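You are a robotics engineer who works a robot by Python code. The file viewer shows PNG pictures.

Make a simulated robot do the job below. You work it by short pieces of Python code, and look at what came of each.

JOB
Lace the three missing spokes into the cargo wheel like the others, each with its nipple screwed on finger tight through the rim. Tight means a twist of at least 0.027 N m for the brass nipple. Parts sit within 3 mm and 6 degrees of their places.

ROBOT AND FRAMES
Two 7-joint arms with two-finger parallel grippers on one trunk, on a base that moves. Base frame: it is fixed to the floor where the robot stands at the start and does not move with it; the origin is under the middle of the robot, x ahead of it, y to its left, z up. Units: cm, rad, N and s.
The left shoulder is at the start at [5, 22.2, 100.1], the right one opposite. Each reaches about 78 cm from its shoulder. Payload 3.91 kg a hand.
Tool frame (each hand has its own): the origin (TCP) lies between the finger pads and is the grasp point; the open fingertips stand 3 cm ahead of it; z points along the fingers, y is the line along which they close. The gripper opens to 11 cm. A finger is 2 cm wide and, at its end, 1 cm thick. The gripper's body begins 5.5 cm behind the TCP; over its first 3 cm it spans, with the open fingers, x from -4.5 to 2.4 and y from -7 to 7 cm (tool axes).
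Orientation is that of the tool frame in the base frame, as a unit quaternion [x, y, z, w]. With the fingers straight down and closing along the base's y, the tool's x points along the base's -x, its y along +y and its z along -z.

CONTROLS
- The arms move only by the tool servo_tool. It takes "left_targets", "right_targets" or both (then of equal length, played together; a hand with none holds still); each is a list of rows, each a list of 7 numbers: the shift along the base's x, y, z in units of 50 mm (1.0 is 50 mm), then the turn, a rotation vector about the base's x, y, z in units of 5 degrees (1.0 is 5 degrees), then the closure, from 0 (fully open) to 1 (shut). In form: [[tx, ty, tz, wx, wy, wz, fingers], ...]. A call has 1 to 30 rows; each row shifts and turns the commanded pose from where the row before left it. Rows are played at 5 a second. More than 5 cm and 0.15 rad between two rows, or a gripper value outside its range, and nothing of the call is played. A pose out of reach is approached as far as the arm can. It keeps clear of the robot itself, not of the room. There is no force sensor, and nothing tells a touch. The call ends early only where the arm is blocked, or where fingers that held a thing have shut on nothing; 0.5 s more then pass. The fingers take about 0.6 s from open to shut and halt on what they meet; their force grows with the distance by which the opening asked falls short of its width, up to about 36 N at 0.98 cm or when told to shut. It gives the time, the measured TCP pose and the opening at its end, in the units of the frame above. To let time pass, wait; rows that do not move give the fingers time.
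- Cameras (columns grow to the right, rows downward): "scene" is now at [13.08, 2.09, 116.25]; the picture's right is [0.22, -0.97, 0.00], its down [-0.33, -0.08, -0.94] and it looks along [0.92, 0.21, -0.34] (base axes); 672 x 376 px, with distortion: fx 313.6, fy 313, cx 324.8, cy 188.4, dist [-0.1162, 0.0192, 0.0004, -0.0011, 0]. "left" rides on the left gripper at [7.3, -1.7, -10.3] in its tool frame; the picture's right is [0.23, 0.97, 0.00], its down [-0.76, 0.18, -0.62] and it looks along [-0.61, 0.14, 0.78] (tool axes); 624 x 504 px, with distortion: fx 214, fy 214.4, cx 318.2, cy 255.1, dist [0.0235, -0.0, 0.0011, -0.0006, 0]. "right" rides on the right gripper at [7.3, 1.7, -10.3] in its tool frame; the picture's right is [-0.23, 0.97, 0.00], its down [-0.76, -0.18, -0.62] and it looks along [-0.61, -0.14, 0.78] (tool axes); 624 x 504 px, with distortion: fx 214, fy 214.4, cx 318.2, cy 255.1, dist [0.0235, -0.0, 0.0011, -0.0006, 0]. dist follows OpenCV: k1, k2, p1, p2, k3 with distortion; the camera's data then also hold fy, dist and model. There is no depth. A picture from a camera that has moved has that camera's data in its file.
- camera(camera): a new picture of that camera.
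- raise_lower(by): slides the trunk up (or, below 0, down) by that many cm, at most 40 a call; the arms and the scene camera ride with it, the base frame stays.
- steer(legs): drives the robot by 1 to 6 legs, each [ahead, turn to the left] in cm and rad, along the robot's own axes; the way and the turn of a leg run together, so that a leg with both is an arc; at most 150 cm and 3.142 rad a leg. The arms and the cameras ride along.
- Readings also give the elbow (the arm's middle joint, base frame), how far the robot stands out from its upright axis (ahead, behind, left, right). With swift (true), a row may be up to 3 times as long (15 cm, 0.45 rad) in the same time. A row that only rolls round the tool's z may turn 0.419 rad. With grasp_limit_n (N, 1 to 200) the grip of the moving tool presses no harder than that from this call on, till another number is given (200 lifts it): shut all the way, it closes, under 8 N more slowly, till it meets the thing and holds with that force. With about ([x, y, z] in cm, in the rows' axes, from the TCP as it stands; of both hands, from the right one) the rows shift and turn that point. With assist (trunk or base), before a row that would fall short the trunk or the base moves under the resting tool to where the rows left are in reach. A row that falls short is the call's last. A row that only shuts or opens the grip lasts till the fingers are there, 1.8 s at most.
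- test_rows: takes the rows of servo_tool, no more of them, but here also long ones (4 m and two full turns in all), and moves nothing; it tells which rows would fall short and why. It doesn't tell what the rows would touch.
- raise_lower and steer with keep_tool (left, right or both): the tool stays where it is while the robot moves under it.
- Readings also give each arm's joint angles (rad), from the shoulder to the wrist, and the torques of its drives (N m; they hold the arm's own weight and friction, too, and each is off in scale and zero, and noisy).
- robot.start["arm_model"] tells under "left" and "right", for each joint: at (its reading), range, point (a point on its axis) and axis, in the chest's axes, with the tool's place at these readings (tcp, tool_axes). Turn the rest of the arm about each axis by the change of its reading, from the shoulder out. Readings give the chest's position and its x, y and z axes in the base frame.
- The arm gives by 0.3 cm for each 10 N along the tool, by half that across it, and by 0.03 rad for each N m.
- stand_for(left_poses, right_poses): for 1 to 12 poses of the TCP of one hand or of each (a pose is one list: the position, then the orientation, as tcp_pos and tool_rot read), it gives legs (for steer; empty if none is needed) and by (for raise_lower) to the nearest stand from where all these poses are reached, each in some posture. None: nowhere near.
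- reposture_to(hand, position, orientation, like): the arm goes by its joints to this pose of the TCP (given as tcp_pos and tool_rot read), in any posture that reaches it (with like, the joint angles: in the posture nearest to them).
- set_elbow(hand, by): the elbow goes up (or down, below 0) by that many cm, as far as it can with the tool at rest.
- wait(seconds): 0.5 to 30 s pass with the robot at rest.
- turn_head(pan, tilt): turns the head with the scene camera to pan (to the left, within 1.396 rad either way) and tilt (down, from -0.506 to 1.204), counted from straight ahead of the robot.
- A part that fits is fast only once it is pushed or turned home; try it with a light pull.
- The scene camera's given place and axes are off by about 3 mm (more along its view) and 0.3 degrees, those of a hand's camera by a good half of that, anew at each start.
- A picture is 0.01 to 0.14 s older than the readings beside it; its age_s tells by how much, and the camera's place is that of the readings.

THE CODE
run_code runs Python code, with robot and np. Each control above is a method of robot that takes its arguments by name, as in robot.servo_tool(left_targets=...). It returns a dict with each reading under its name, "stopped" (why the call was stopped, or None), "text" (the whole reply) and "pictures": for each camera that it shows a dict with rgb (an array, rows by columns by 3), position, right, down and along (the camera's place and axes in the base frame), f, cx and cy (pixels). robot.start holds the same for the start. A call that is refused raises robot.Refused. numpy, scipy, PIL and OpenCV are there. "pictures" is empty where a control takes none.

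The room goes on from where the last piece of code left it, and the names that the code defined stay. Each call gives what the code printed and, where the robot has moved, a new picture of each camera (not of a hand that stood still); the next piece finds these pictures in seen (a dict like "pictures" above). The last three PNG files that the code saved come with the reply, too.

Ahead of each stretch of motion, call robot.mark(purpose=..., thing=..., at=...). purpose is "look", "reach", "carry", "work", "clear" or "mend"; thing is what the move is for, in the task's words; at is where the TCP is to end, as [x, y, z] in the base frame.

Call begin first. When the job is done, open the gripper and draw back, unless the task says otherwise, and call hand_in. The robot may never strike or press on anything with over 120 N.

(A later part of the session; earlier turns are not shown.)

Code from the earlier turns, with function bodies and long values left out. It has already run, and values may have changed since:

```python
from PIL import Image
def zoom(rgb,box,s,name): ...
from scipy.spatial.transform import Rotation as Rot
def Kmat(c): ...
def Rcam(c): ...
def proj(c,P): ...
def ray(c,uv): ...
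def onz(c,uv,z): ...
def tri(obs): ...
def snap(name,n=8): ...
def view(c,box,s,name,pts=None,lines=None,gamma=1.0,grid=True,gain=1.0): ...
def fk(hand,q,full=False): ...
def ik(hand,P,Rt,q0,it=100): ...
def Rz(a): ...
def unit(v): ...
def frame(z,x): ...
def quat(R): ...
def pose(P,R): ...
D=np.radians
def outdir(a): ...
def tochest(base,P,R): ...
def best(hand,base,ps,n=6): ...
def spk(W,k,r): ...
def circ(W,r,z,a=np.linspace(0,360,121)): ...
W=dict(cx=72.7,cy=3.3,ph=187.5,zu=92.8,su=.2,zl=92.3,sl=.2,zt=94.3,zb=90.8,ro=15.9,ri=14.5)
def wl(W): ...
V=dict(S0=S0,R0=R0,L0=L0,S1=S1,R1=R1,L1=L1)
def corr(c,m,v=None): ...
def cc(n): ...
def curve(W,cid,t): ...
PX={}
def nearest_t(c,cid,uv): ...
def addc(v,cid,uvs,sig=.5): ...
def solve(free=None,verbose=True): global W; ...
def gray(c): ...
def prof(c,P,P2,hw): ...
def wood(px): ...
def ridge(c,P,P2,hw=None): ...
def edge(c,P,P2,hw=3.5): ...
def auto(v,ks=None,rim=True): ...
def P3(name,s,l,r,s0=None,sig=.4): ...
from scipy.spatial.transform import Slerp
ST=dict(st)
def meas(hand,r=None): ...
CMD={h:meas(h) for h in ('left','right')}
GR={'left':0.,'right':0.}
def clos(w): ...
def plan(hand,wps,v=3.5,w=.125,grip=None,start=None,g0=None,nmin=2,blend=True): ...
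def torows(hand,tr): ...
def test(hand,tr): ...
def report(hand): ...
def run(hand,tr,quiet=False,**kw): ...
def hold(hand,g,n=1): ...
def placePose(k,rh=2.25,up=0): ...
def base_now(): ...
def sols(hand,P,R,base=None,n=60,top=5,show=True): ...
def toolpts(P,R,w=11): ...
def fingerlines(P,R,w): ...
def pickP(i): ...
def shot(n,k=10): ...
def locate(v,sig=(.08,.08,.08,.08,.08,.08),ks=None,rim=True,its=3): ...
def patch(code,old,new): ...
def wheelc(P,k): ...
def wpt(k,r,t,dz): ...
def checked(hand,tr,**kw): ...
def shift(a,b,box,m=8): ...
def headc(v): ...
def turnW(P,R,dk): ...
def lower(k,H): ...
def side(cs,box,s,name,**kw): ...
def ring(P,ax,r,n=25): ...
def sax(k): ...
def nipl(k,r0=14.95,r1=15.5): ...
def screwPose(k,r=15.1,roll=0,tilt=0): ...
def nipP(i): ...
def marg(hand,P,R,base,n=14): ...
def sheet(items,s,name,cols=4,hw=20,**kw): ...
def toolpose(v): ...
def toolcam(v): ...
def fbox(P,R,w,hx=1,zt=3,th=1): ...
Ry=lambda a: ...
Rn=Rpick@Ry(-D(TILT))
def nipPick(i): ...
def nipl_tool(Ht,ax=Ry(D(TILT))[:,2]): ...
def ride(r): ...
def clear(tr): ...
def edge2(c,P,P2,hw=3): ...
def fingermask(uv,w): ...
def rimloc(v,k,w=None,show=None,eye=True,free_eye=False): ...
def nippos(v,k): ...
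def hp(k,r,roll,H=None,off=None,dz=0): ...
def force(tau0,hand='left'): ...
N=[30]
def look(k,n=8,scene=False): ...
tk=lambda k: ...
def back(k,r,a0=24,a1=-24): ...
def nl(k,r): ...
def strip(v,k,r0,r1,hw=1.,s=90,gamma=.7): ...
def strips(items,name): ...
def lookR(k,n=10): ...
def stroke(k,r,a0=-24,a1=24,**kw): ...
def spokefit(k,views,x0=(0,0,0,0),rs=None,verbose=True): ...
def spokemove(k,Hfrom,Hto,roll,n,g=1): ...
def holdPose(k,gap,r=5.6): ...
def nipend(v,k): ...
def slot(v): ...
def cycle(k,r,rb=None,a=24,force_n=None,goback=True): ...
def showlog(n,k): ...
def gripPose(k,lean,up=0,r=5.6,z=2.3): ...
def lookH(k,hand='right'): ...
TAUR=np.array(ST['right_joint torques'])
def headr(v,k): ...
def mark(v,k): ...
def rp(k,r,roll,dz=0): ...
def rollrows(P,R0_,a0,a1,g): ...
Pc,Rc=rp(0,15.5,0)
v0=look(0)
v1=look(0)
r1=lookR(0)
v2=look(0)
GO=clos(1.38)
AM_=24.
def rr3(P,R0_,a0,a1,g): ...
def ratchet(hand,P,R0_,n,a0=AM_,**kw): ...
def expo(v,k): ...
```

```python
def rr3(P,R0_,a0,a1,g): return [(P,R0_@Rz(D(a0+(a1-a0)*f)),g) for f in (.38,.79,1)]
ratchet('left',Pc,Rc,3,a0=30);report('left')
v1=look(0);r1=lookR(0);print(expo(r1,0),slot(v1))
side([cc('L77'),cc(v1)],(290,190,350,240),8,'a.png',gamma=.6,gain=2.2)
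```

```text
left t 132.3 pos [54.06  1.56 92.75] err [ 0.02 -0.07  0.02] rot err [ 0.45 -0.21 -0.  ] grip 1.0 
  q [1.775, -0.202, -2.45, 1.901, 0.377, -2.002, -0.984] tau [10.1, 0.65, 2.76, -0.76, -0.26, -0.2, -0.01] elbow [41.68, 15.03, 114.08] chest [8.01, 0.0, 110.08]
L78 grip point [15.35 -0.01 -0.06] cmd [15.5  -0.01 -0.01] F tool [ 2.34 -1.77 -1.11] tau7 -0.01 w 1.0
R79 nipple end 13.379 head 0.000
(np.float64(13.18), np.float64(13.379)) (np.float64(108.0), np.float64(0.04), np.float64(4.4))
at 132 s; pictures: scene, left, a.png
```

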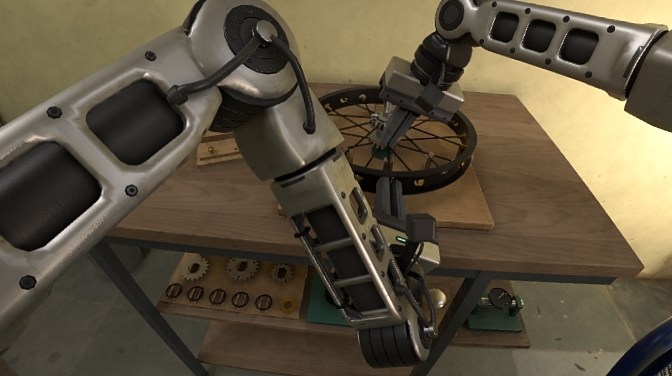

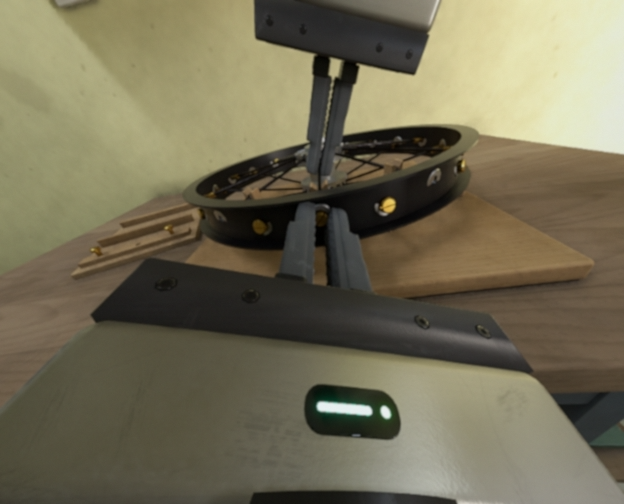

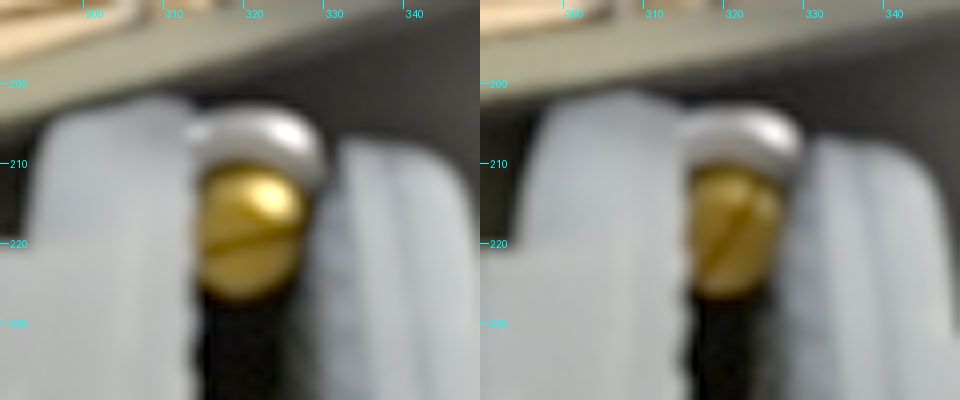

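```python
SL=[slot(v1)[0]];LOG=[]
def batch(k,nb,n=3):
    for b in range(nb):
        ratchet('left',Pc,Rc,n)
        v1=look(k);r1=lookR(k);s=slot(v1);adv=(s[0]-SL[0]+20)%180-20;SL[0]=s[0];LOG.append((v1,r1))
        print('   mark,end',[float(x) if x else x for x in expo(r1,k)],'slot',float(s[0]),float(s[2]),'advance',adv,'of',48*n)
        if adv<.65*48*n or ST['left_grip_width']<.85: break
def showlog(n,k):
    side([cc(l[0]) for l in LOG[-n:]],(307,198,333,233),9,'a.png',gamma=.8,gain=2.2,grid=False)
    Image.fromarray(np.vstack([strip(l[1],k,12.2,14.8,hw=.36,s=160,gamma=.5)[0] for l in LOG[-n:]])).save('b.png')
batch(0,5);showlog(5,0)
```

```text
L80 grip point [15.33 -0.02 -0.08] cmd [15.5  -0.01 -0.01] F tool [ 1.25 -1.26 -0.94] tau7 0.01 w 1.0
R81 nipple end 13.328 head 0.000
   mark,end [13.16, 13.328] slot 57.0 5.7 advance 129.0 of 144
L82 grip point [15.33 -0.03 -0.07] cmd [15.5  -0.01 -0.01] F tool [ 2.41 -0.77 -0.08] tau7 0.03 w 1.03
R83 nipple end 13.332 head 0.000
   mark,end [13.18, 13.332] slot 12.0 5.8 advance 135.0 of 144
L84 grip point [15.29 -0.03 -0.07] cmd [15.5  -0.01 -0.01] F tool [-1.12  0.96 -0.59] tau7 0.08 w 0.99
R85 nipple end 13.299 head 0.000
   mark,end [13.16, 13.299] slot 159.0 5.1 advance 147.0 of 144
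L86 grip point [15.34 -0.04 -0.07] cmd [15.5  -0.01 -0.01] F tool [-0.67  0.06  0.7 ] tau7 0.0 w 0.98
R87 nipple end 13.262 head 0.000
   mark,end [13.15, 13.262] slot 111.0 3.7 advance 132.0 of 144
L88 grip point [15.36 -0.   -0.05] cmd [15.5  -0.01 -0.01] F tool [ 3.11 -1.48  0.29] tau7 0.02 w 0.98
R89 nipple end 13.239 head 0.000
   mark,end [13.14, 13.239] slot 48.0 5.0 advance 117.0 of 144
at 168 s; pictures: scene, a.png, b.png
```

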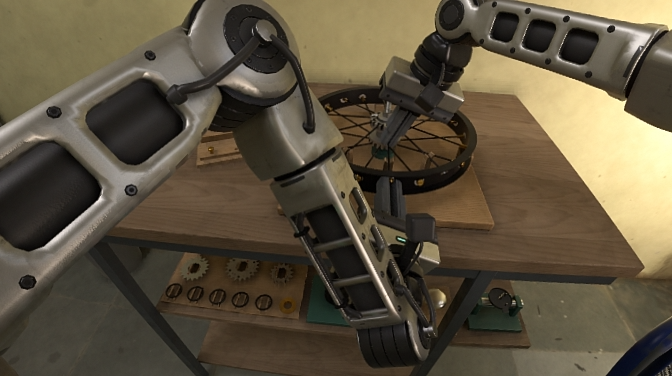

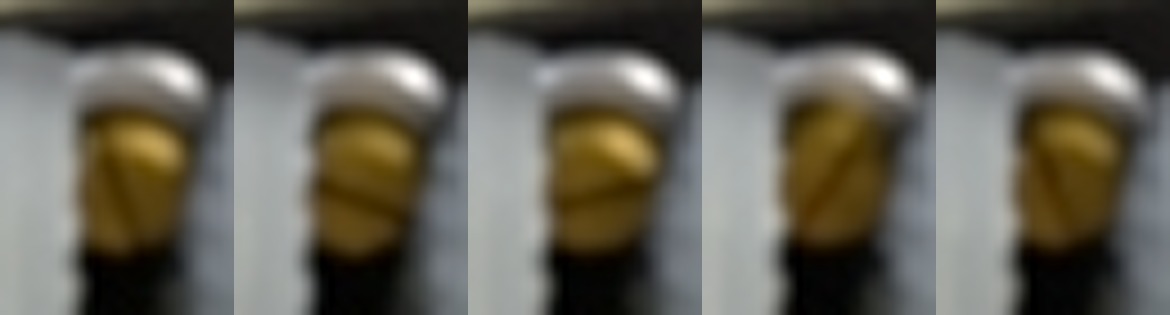

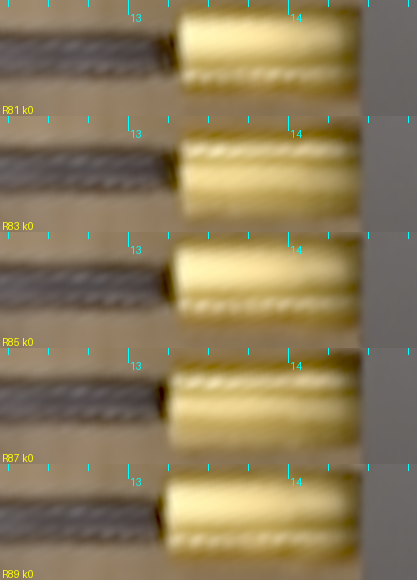

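```python
P,R=CMD['right'];run('right',[(P+.12*R[:,0],R,1)]);print(force(TAUR,'right'))
r1=lookR(0);print(expo(r1,0))
batch(0,3);showlog(4,0);print(force(TAUR,'right'))
```

```text
right t 168.1 pos [65.91  2.23 96.93] err [ 0.08 -0.16  0.26] rot err [ 0.14  0.13 -0.05] grip 0.16 
  q [1.761, 0.103, -1.798, 0.911, 2.054, -1.203, 0.574] tau [14.62, 0.28, 4.43, -0.42, 0.28, -0.35, 0.0] elbow [42.45, -23.2, 115.2] chest [8.01, 0.05, 109.97]
[-3.04  0.28  2.53]
R90 nipple end 13.248 head 0.000
(np.float64(13.15), np.float64(13.248))
L91 grip point [15.33 -0.02 -0.08] cmd [15.5  -0.01 -0.01] F tool [ 3.33 -1.05  1.79] tau7 -0.03 w 0.98
R92 nipple end 13.304 head 0.000
   mark,end [13.21, 13.304] slot 12.0 5.5 advance 144.0 of 144
L93 grip point [15.26  0.   -0.07] cmd [15.5  -0.01 -0.01] F tool [ 1.91 -1.   -0.52] tau7 0.04 w 0.99
R94 nipple end 13.282 head 0.000
   mark,end [13.2, 13.282] slot 156.0 5.1 advance 144.0 of 144
L95 grip point [15.3  -0.05 -0.15] cmd [15.5  -0.01 -0.01] F tool [0.01 0.08 0.31] tau7 -0.07 w 0.99
R96 nipple end 13.276 head 0.000
   mark,end [13.2, 13.276] slot 12.0 5.5 advance 36.0 of 144
[-0.22  0.49  1.  ]
at 190 s; pictures: scene, a.png, b.png
```

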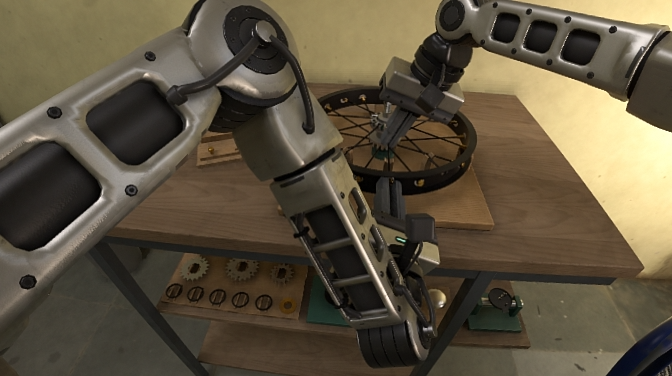

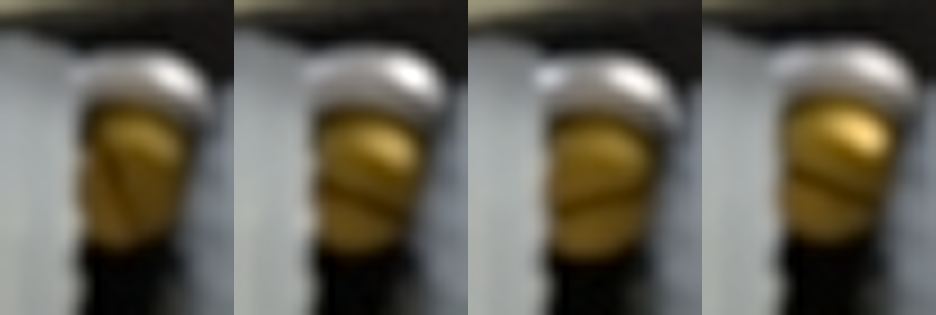

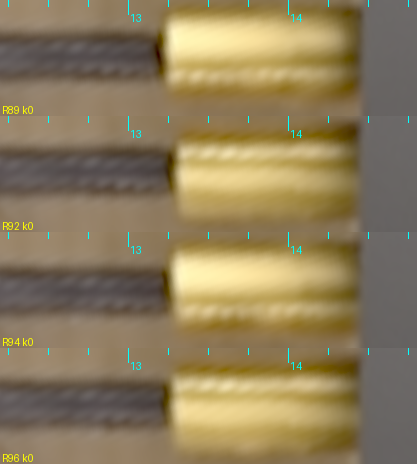

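```python
r=robot.camera(camera='left');print(r.keys())
def tau7(hand='left',n=6):
    o=[]
    for i in range(n):
        r=robot.camera(camera=hand)
        if hand+'_joint torques' not in r: return None
        o.append(r[hand+'_joint torques'][6])
    return o
print(tau7())
r=robot.test_rows(left_targets=[[0,0,0,0,0,0,1]]);print(r.keys())
```

```text
dict_keys(['stopped', 'text', 'taken', 'pictures'])
None
dict_keys(['stopped', 'text', 'every row is in reach', 'pictures'])
at 190 s; pictures: scene
```

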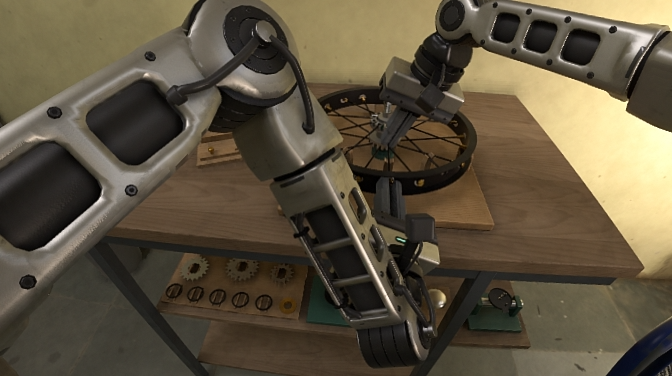

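```python
def slowstroke(k,F,steps=6):
    run('left',hold('left',GO)+rr3(Pc,Rc,AM_,-AM_,GO),quiet=True);vo=look(k)
    run('left',hold('left',1.0),quiet=True,grasp_limit_n=F)
    v0='L%d'%N[0];N[0]+=1;V[v0]=snap('left',8);ts=[];ss=[float(slot(v0)[0])];vs=[vo,v0]
    for a in np.linspace(-AM_,AM_,steps+1)[1:]:
        run('left',[(Pc,Rc@Rz(D(a)),1.)],quiet=True);ts.append(ST['left_joint torques'][6])
        v='L%d'%N[0];N[0]+=1;V[v]=snap('left',6);ss.append(float(slot(v)[0]));vs.append(v)
    print('tau7',ts,np.mean(ts).round(3),'slot in hand',ss,'w',ST['left_grip_width']);SL[0]=ss[-1]
    r1=lookR(k);print(expo(r1,k))
    side([cc(v) for v in vs],(307,198,333,233),7,'a.png',gamma=.8,gain=2.2,grid=False);return r1
r1=slowstroke(0,9)
```

```text
L97 grip point [15.28 -0.04 -0.08] cmd [15.5   0.01  0.01] F tool [-0.32 -0.25 -0.31] tau7 0.05 w 1.39
tau7 [-0.05, -0.05, -0.06, -0.04, -0.03, -0.05] -0.047 slot in hand [45.0, 45.0, 42.0, 36.0, 30.0, 21.0, 12.0] w 0.99
R105 nipple end 13.274 head 0.000
(np.float64(13.2), np.float64(13.274))
at 196 s; pictures: scene, a.png
```

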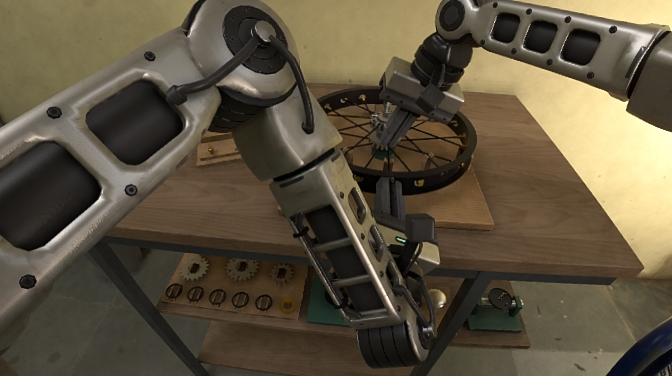

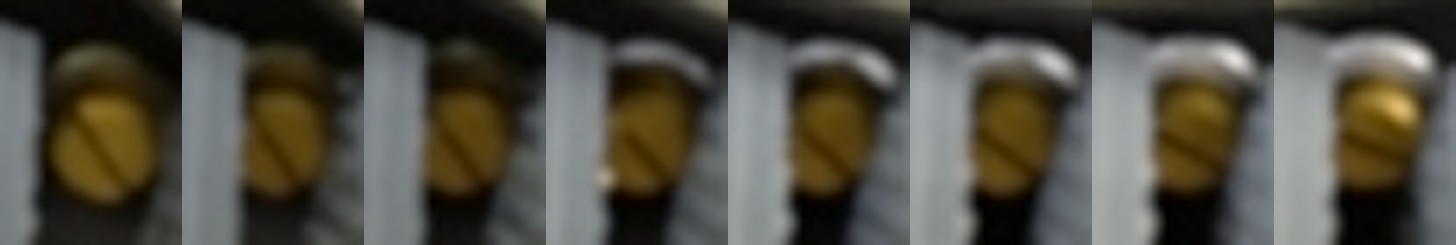

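```python
run('left',hold('left',GO),quiet=True);vo=look(0);print(slot(vo));r2=lookR(0);print(expo(r2,0))
side([cc('L104'),cc(vo)],(307,198,333,233),14,'a.png',gamma=.8,gain=2.2,grid=False)
Image.fromarray(np.vstack([strip(v,k,12.2,14.8,hw=.4,s=200,gamma=.6)[0] for v,k in [('R96',0),(r1,0),(r2,0),(r2,16),(r2,4)]])).save('b.png')
side([cc(r1),cc(r2)],(290,190,350,280),8,'c.png',gamma=.7,grid=False)
```

```text
L106 grip point [15.34 -0.04 -0.09] cmd [15.5  -0.01 -0.01] F tool [0.11 0.23 0.03] tau7 0.0 w 1.38
(np.float64(0.0), np.float64(0.16), np.float64(6.0))
R107 nipple end 13.276 head 0.000
(np.float64(13.2), np.float64(13.276))
at 196 s; pictures: scene, left, a.png, b.png, c.png
```

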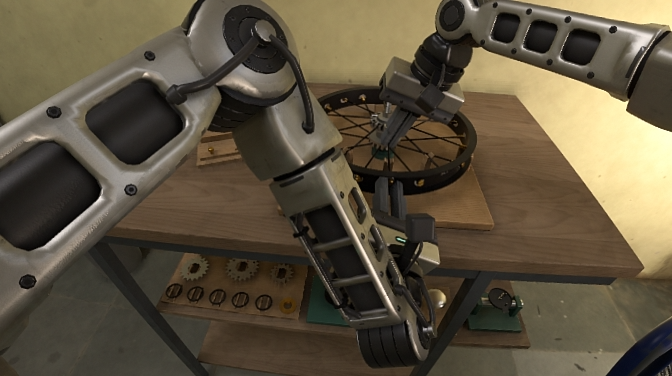

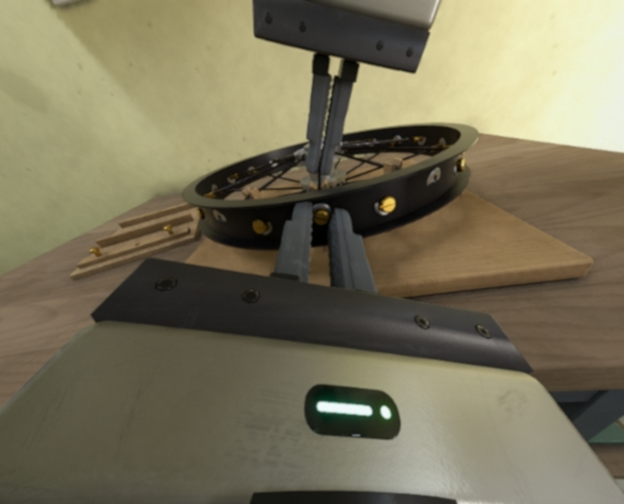

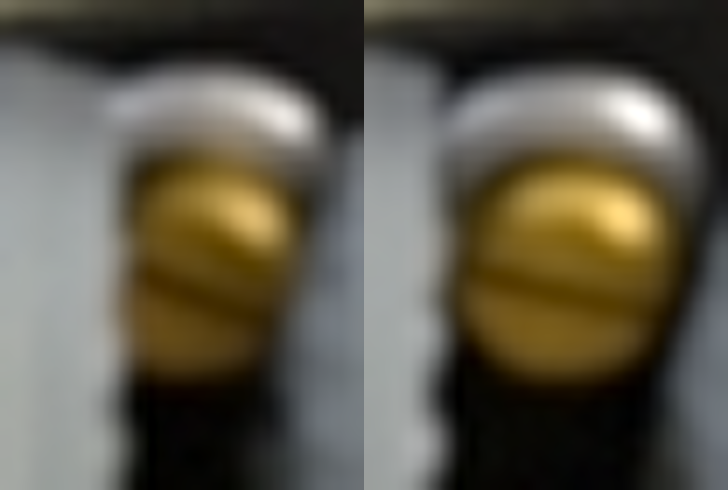

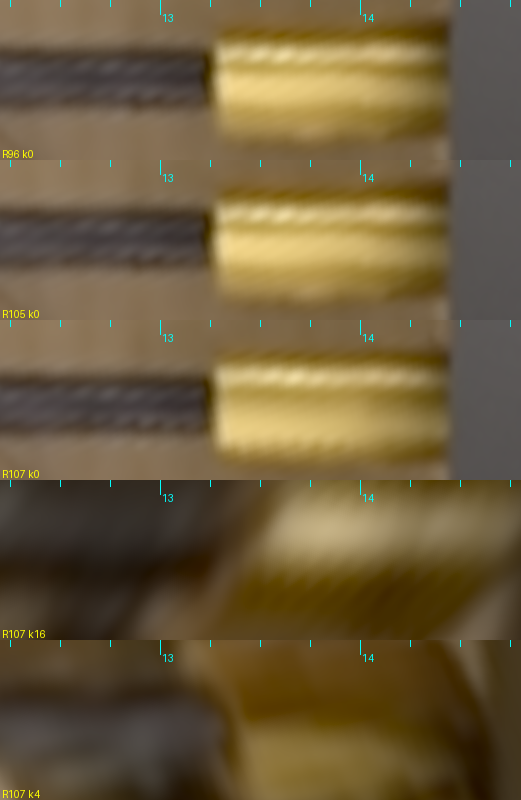

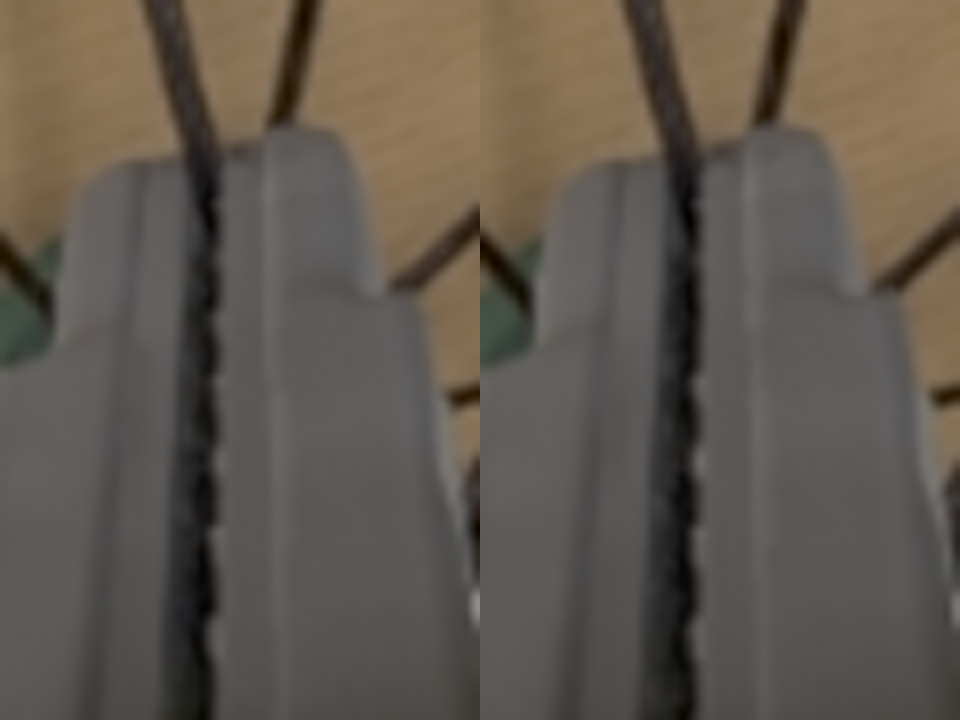

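```python
robot.mark(purpose='clear',thing='first nipple and second spoke',at=rp(0,18.5,0)[0].tolist())
run('left',[(*rp(0,r,a),GO) for r,a in [(15.65,18),(16.2,11),(17.2,4),(18.5,0)]],quiet=True)
run('right',hold('right',clos(2.2)),quiet=True)
r2=lookR(0,20);print(expo(r2,0));v1=look(0)
side([cc('R63'),cc(r2)],(305,245,350,285),16,'b.png',gamma=.6)
view(cc(v1),(240,160,400,240),8,'a.png',gamma=.5,lines=sum([nl(k,15.13) for k in (19,0,1)],[]))
Image.fromarray(np.vstack([strip(v,k,12.2,14.8,hw=.4,s=200,gamma=.6)[0] for v,k in [('R107',0),(r2,0)]])).save('c.png')
```

```text
R108 nipple end 13.276 head 0.000
(np.float64(13.2), np.float64(13.276))
L109 grip point [18.32 -0.11 -0.06] cmd [18.5 -0.   0. ] F tool [ 0.02  1.7  -0.9 ] tau7 -0.02 w 1.38
at 199 s; pictures: scene, right, left, b.png, a.png, c.png
```

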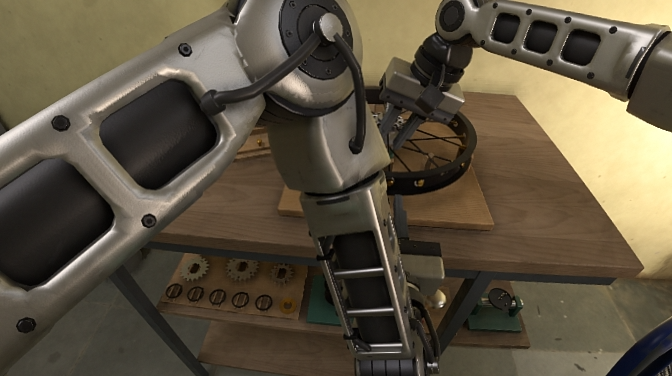

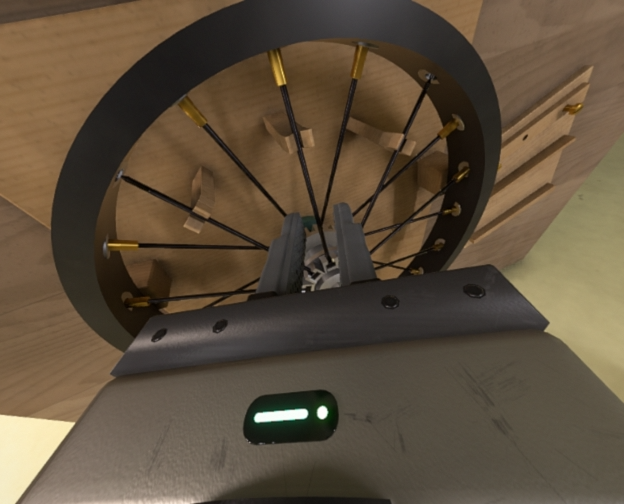

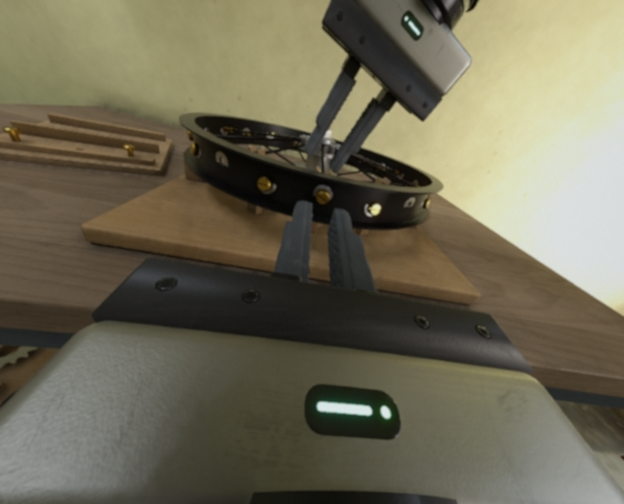

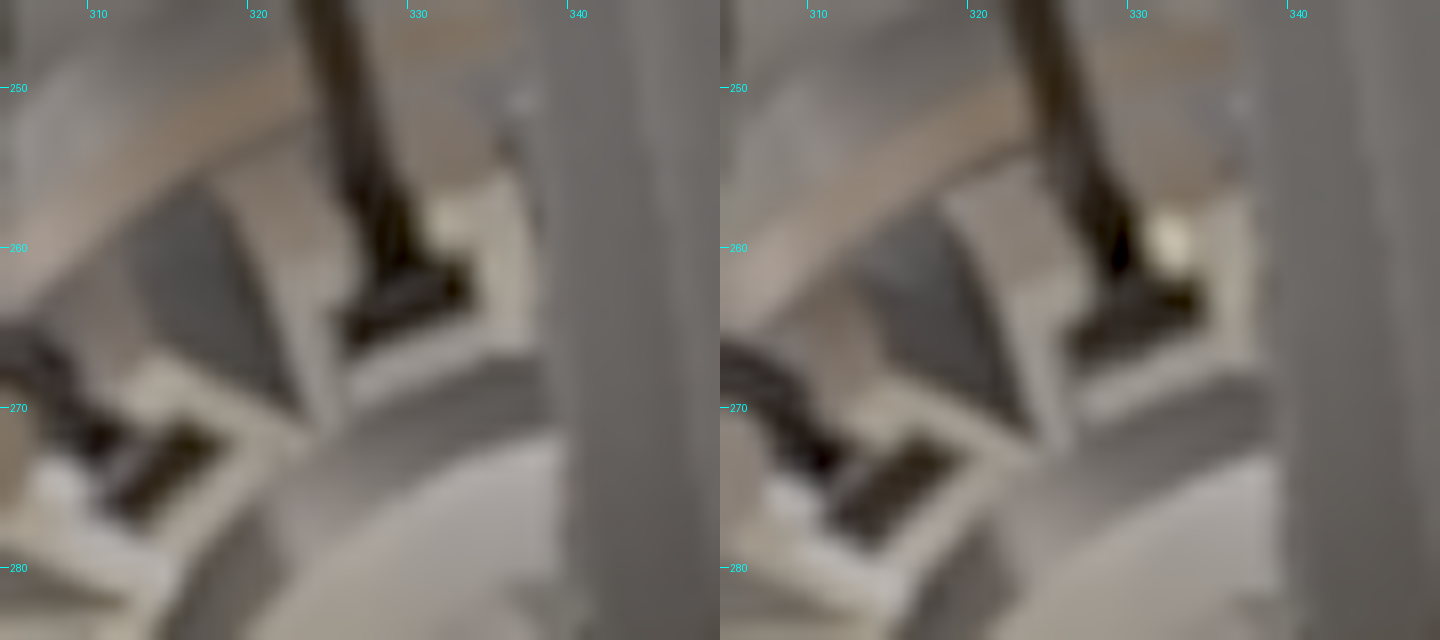

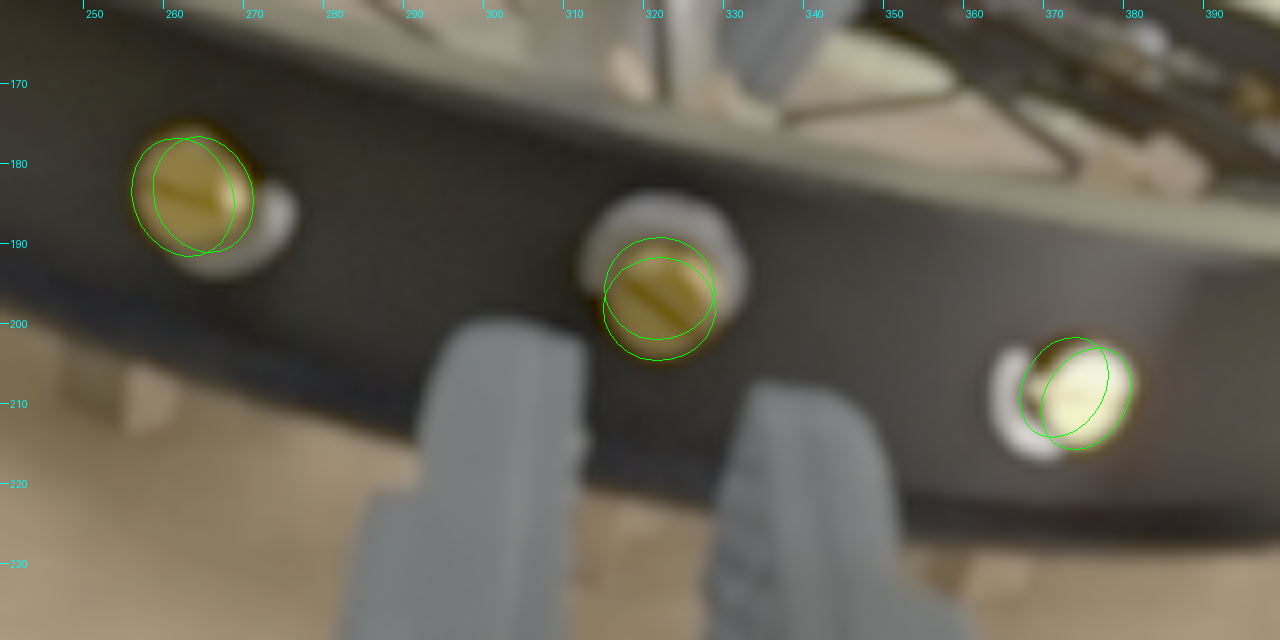

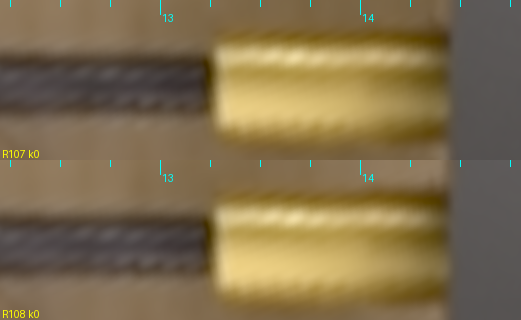

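```python
def run2(trl,trr,check=True,**kw):
    n=max(len(trl),len(trr));trl=trl+trl[-1:]*(n-len(trl));trr=trr+trr[-1:]*(n-len(trr))
    if check:
        k=int(np.ceil(n/30));r=robot.test_rows(left_targets=torows('left',trl[::-1][::k][::-1]),right_targets=torows('right',trr[::-1][::k][::-1]));assert 'every row' in r['text'],r['text']
    for i in range(0,n,30):
        a,b_=trl[i:i+30],trr[i:i+30];r=robot.servo_tool(left_targets=torows('left',a),right_targets=torows('right',b_),**kw);ST.update(r)
        for h,t_ in (('left',a),('right',b_)): CMD[h]=(t_[-1][0].copy(),t_[-1][1].copy());GR[h]=t_[-1][2]
        if r['stopped']:
            report('left');report('right')
            for h in CMD: CMD[h]=meas(h)
            raise RuntimeError(r['stopped'])
    report('left');report('right')
TILT=5.;ZH=2.76
print(clear([(*rp(18,r,a),1) for r in (18.5,15.4) for a in (-24,0,24)]))
P,R=CMD['left'];Rm=Slerp([0,1],Rot.from_matrix([R,Rn]))([.25,.9]).as_matrix()
trl=plan('left',[(P+[-2,3,3],R),(np.array([50,14,100]),Rm[0]),(np.array([58,33,100]),Rm[1]),(nipPick(0)+[0,0,5],Rn),(nipPick(0),Rn)],v=3.,grip=clos(2.6))
print(len(trl),clear(trl).min(0),clear(trl)[:,2])
trr=plan('right',[gripPose(0,20,2.5),gripPose(18,20,2.5),gripPose(18,20,-.2)],v=1.2,w=.1)
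robot.mark(purpose='reach',thing='second nipple; third spoke, to hold it',at=nipPick(0).tolist())
run2(trl,trr)
shot('L110');N[0]=111
view(toolcam('L110'),(265,175,385,275),8,'a.png',gamma=.7,lines=nipl_tool(np.array([0,0,2.7])))
r1=lookH(18)
view(cc(r1),(260,30,370,290),5,'b.png',gamma=.7,pts=spk(W,18,[2.4,5.6,11,13.3]))
```

```text
[[ 1.06  2.2   0.57]
 [ 1.41  2.98  0.57]
 [ 1.11  2.22  0.57]
 [ 1.29  0.39 -1.83]
 [ 1.59  0.55 -1.83]
 [ 1.29  1.3  -1.83]]
21 [0.75 4.94 1.03] [ 1.03  1.82  2.61  3.42  4.5   5.54  6.1   6.48  7.04  7.79  8.71  9.75 10.93 12.2  13.44 14.31 13.97 13.51 12.91 12.22 11.79]
left t 203.2 pos [64.57 36.82 91.5 ] err [ 0.11 -0.05  0.07] rot err [-0.17 -0.06 -0.19] grip 2.59 
  q [1.778, 0.658, -2.073, 0.838, 2.004, -1.48, -2.51] tau [15.05, -0.71, 3.98, -1.97, -0.08, 0.03, 0.04] elbow [37.56, 39.07, 114.19] chest [7.94, -0.07, 110.2]
right t 203.2 pos [66.17  6.12 96.74] err [-0.08 -0.03  0.18] rot err [ 0.15  0.18 -0.01] grip 2.2 
  q [1.868, -0.028, -1.983, 0.974, 1.972, -1.042, 1.393] tau [14.2, 1.35, 4.69, -2.56, -0.1, 0.21, -0.03] elbow [41.54, -19.64, 117.93] chest [7.94, -0.07, 110.2]
L110 cam in tool [  7.13  -1.79 -10.29]
R111 cam in tool [  7.17   1.6  -10.31]
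R111 101 med 0.12 [ 0.01 -0.05 -0.01 -0.01 -0.15  0.02] sd [0.01 0.02 0.01 0.05 0.04 0.04]
at 203 s; pictures: scene, right, left, a.png, b.png
```

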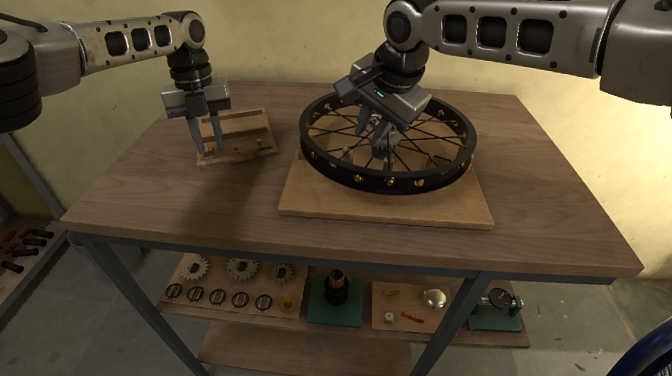

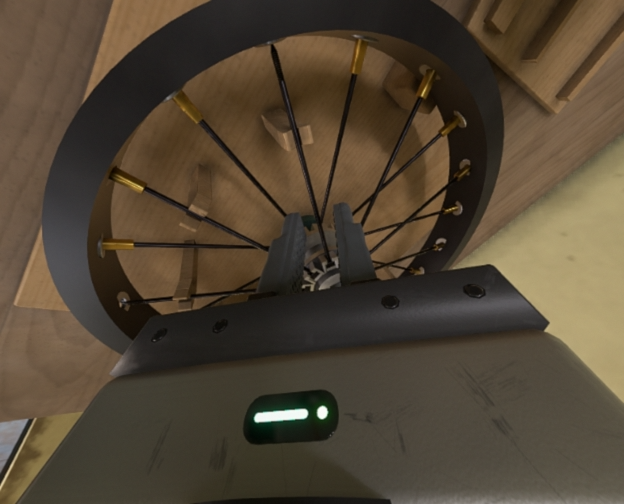

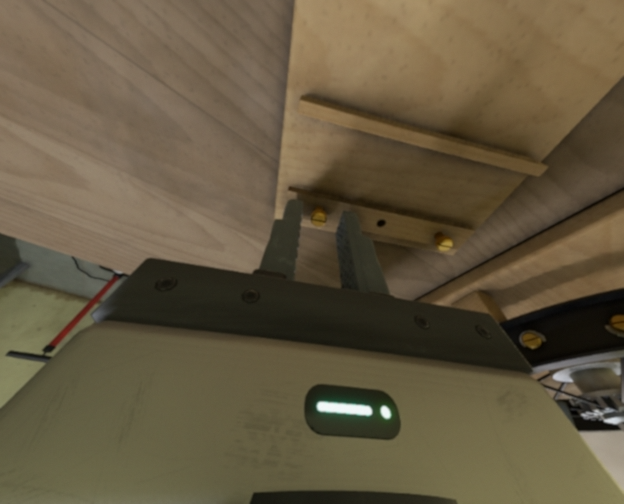

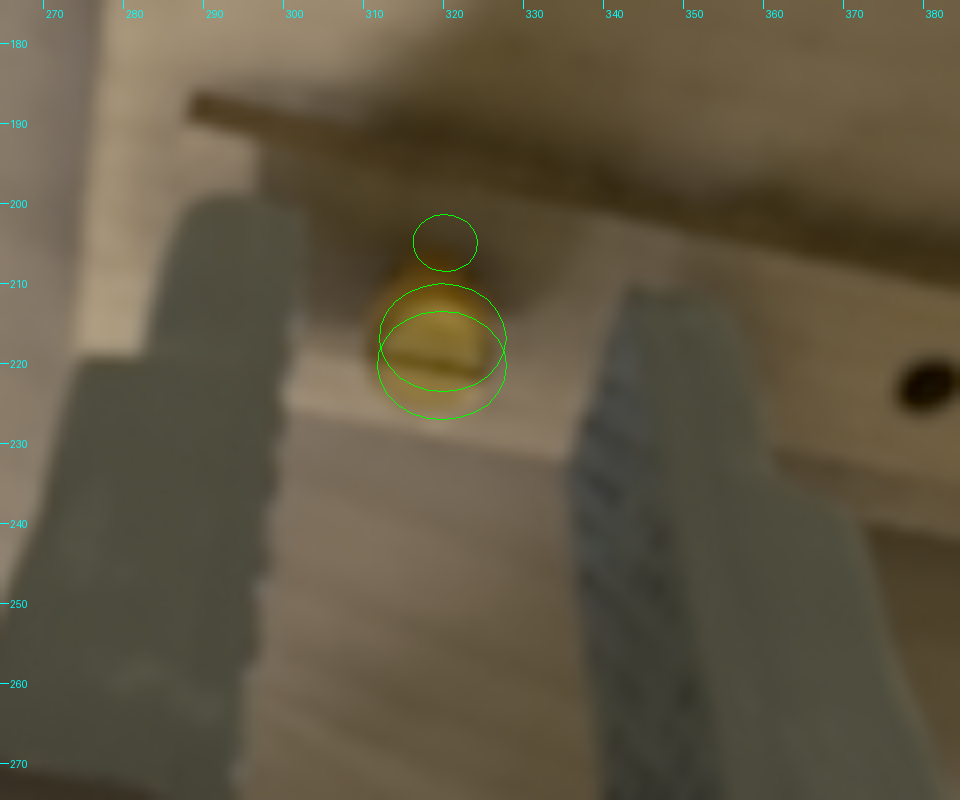

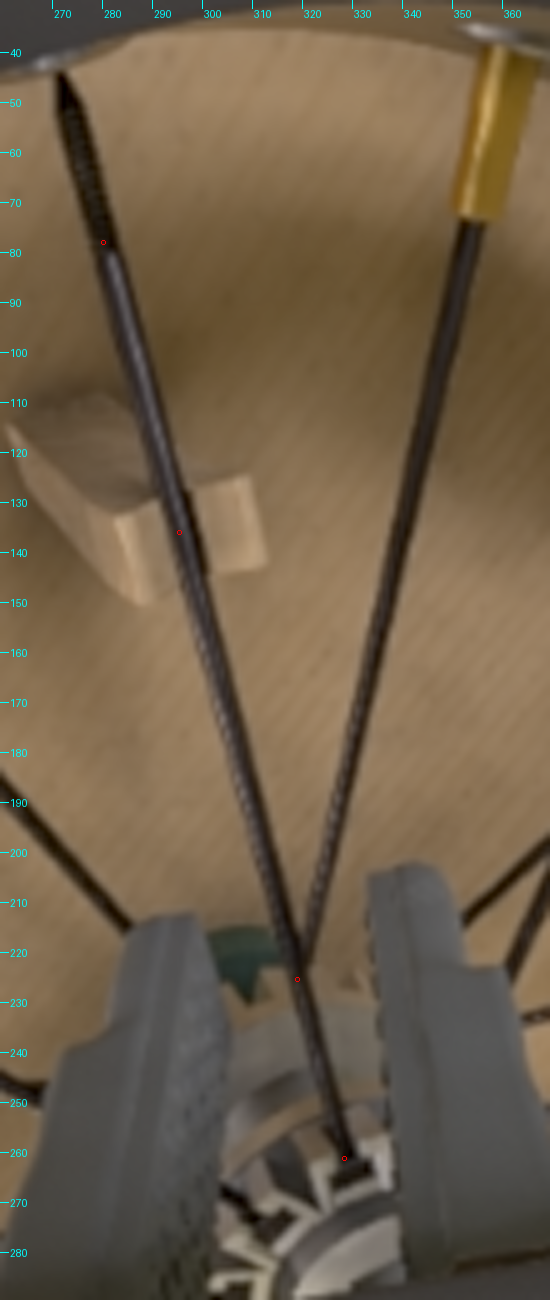

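```python
import inspect
V['S112']=snap('scene',6);shot('L112');shot('R112');N[0]=113
view(cc('S112'),(150,40,672,376),2.5,'a.png',gamma=.8)
side([cc('L112'),cc('R112')],(200,130,440,330),3,'b.png',gamma=.7)
view(cc('L112'),(290,190,350,250),12,'c.png',gamma=.7,gain=1.3)
print(Rn,ZH,nipPick(0),CMD)
print(robot.start['text'][:1500])
```

```text
L112 cam in tool [  7.13  -1.79 -10.29]
R112 cam in tool [  7.17   1.6  -10.31]
[[ 0.86  0.51 -0.08]
 [ 0.51 -0.86 -0.04]
 [-0.09  0.   -1.  ]] 2.76 [64.46 36.87 91.43] {'left': (array([64.46, 36.87, 91.43]), array([[ 0.86,  0.51, -0.08],
       [ 0.51, -0.86, -0.04],
       [-0.09,  0.  , -1.  ]])), 'right': (array([66.25,  6.15, 96.56]), array([[-0.87,  0.4 ,  0.28],
       [ 0.47,  0.85,  0.24],
       [-0.15,  0.34, -0.93]]))}
clock: 0.0
left_tcp_pos: [39.1, 38.28, 99.93]
left_tool_rot: [0.0, 1.0, -0.001, 0.0]
left_grip_width: 10.99
left_joint angles: [-0.309, 2.136, 0.524, 1.676, 2.121, -1.655, 0.365]
left_joint torques: [7.3, 7.24, 5.15, -2.85, -0.02, 0.01, -0.03]
left_elbow: [11.74, 47.09, 115.77]
right_tcp_pos: [33.98, -3.28, 122.16]
right_tool_rot: [0.0, 1.0, -0.001, 0.0]
right_grip_width: 10.99
right_joint angles: [2.74, 0.068, -2.018, 0.97, 2.709, -2.011, 0.892]
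right_joint torques: [7.57, 2.87, 2.02, -4.12, -0.03, -0.15, -0.02]
right_elbow: [17.77, -22.9, 127.05]
trunk travel left (down, up): [-24.3, 24.0]
robot x, y, heading: [0.03, 0.25, 0.001]
stands out: [43.6, 29.3, 53.9, 29.8]
chest position: [-0.01, 0.02, 100.0]
chest axes: [[1.0, 0.0, 0.0], [0.0, 1.0, 0.0], [0.0, 0.0, 1.0]]
head pan, tilt: [0.225, 0.344]
at 203 s; pictures: a.png, b.png, c.png
```

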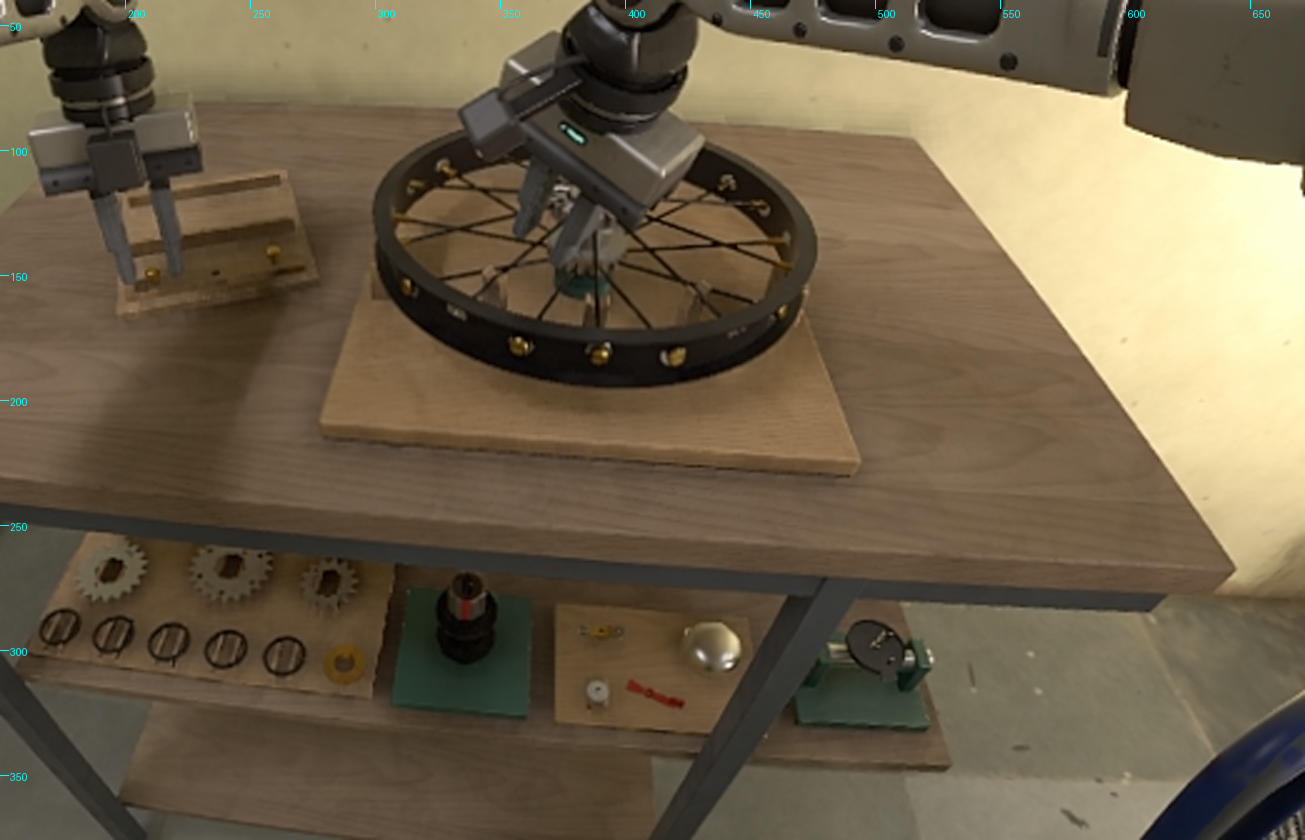

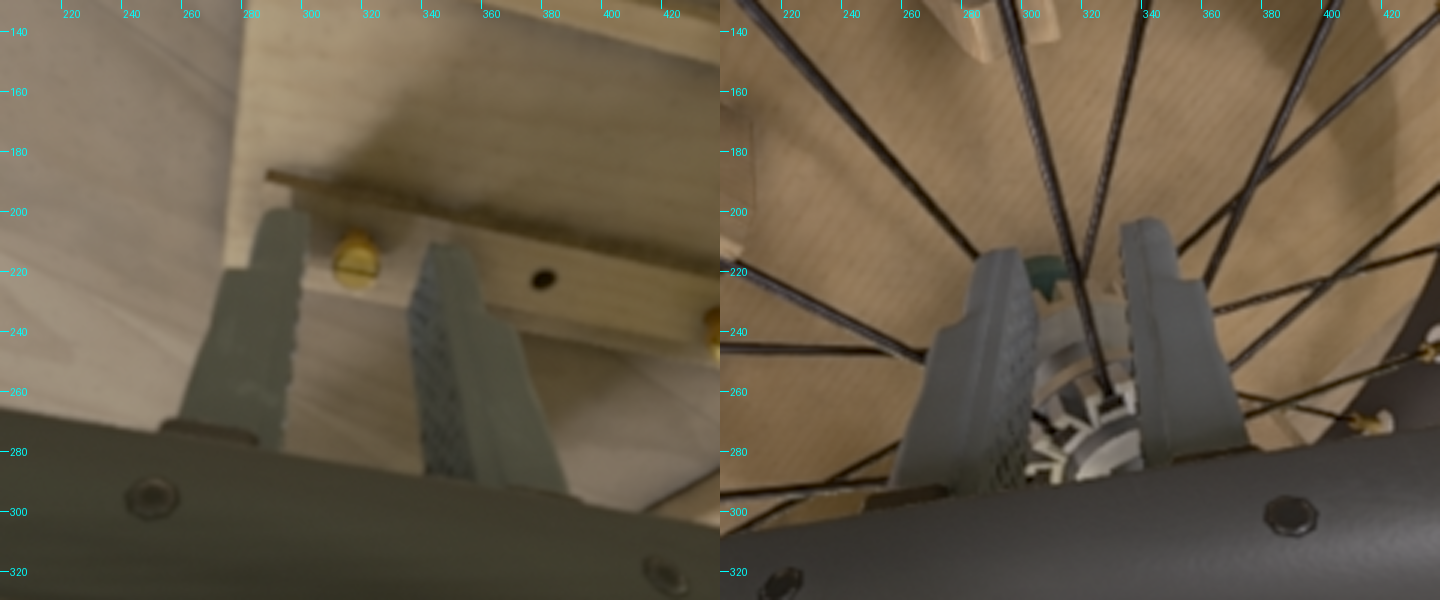

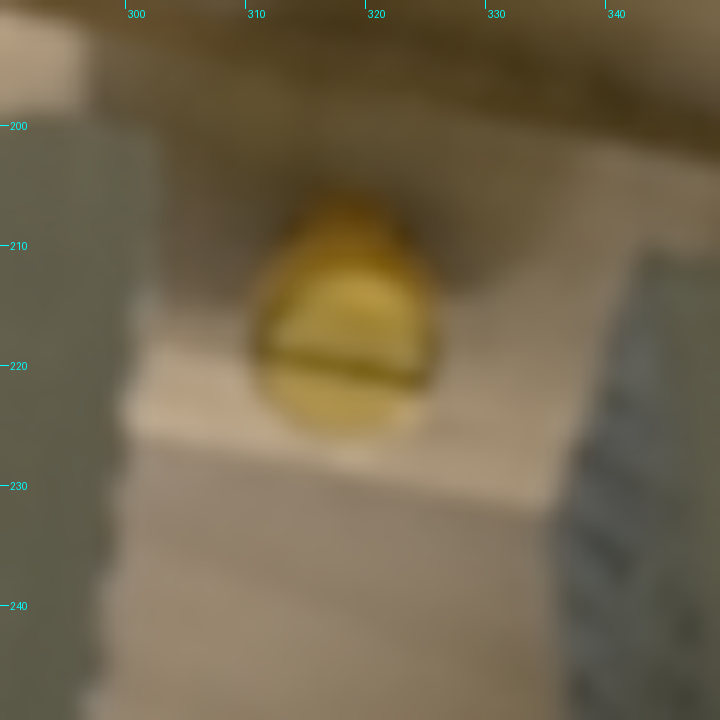

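```python
P,R=meas('left');c=cc('S112')
H=np.r_[PX['n0'][:2],88.68]
f=view(c,(185,120,235,170),14,'a.png',gamma=.7,gain=1.2)
f=view(c,(185,120,235,170),14,'b.png',gamma=.7,gain=1.2,lines=fbox(P,R,ST['left_grip_width'])+[ring(H+[0,0,s],np.array([0,0,1.]),.55) for s in (-.21,.21)])
print(R.T@(H-P))
view(toolcam('L112'),(280,185,365,255),10,'c.png',gamma=.7,gain=1.3,lines=fbox(np.zeros(3),np.eye(3),ST['left_grip_width'])+nipl_tool(np.array([0,-.1,2.8])))
```

```text
[-0.07 -0.11  2.84]
at 203 s; pictures: a.png, b.png, c.png
```

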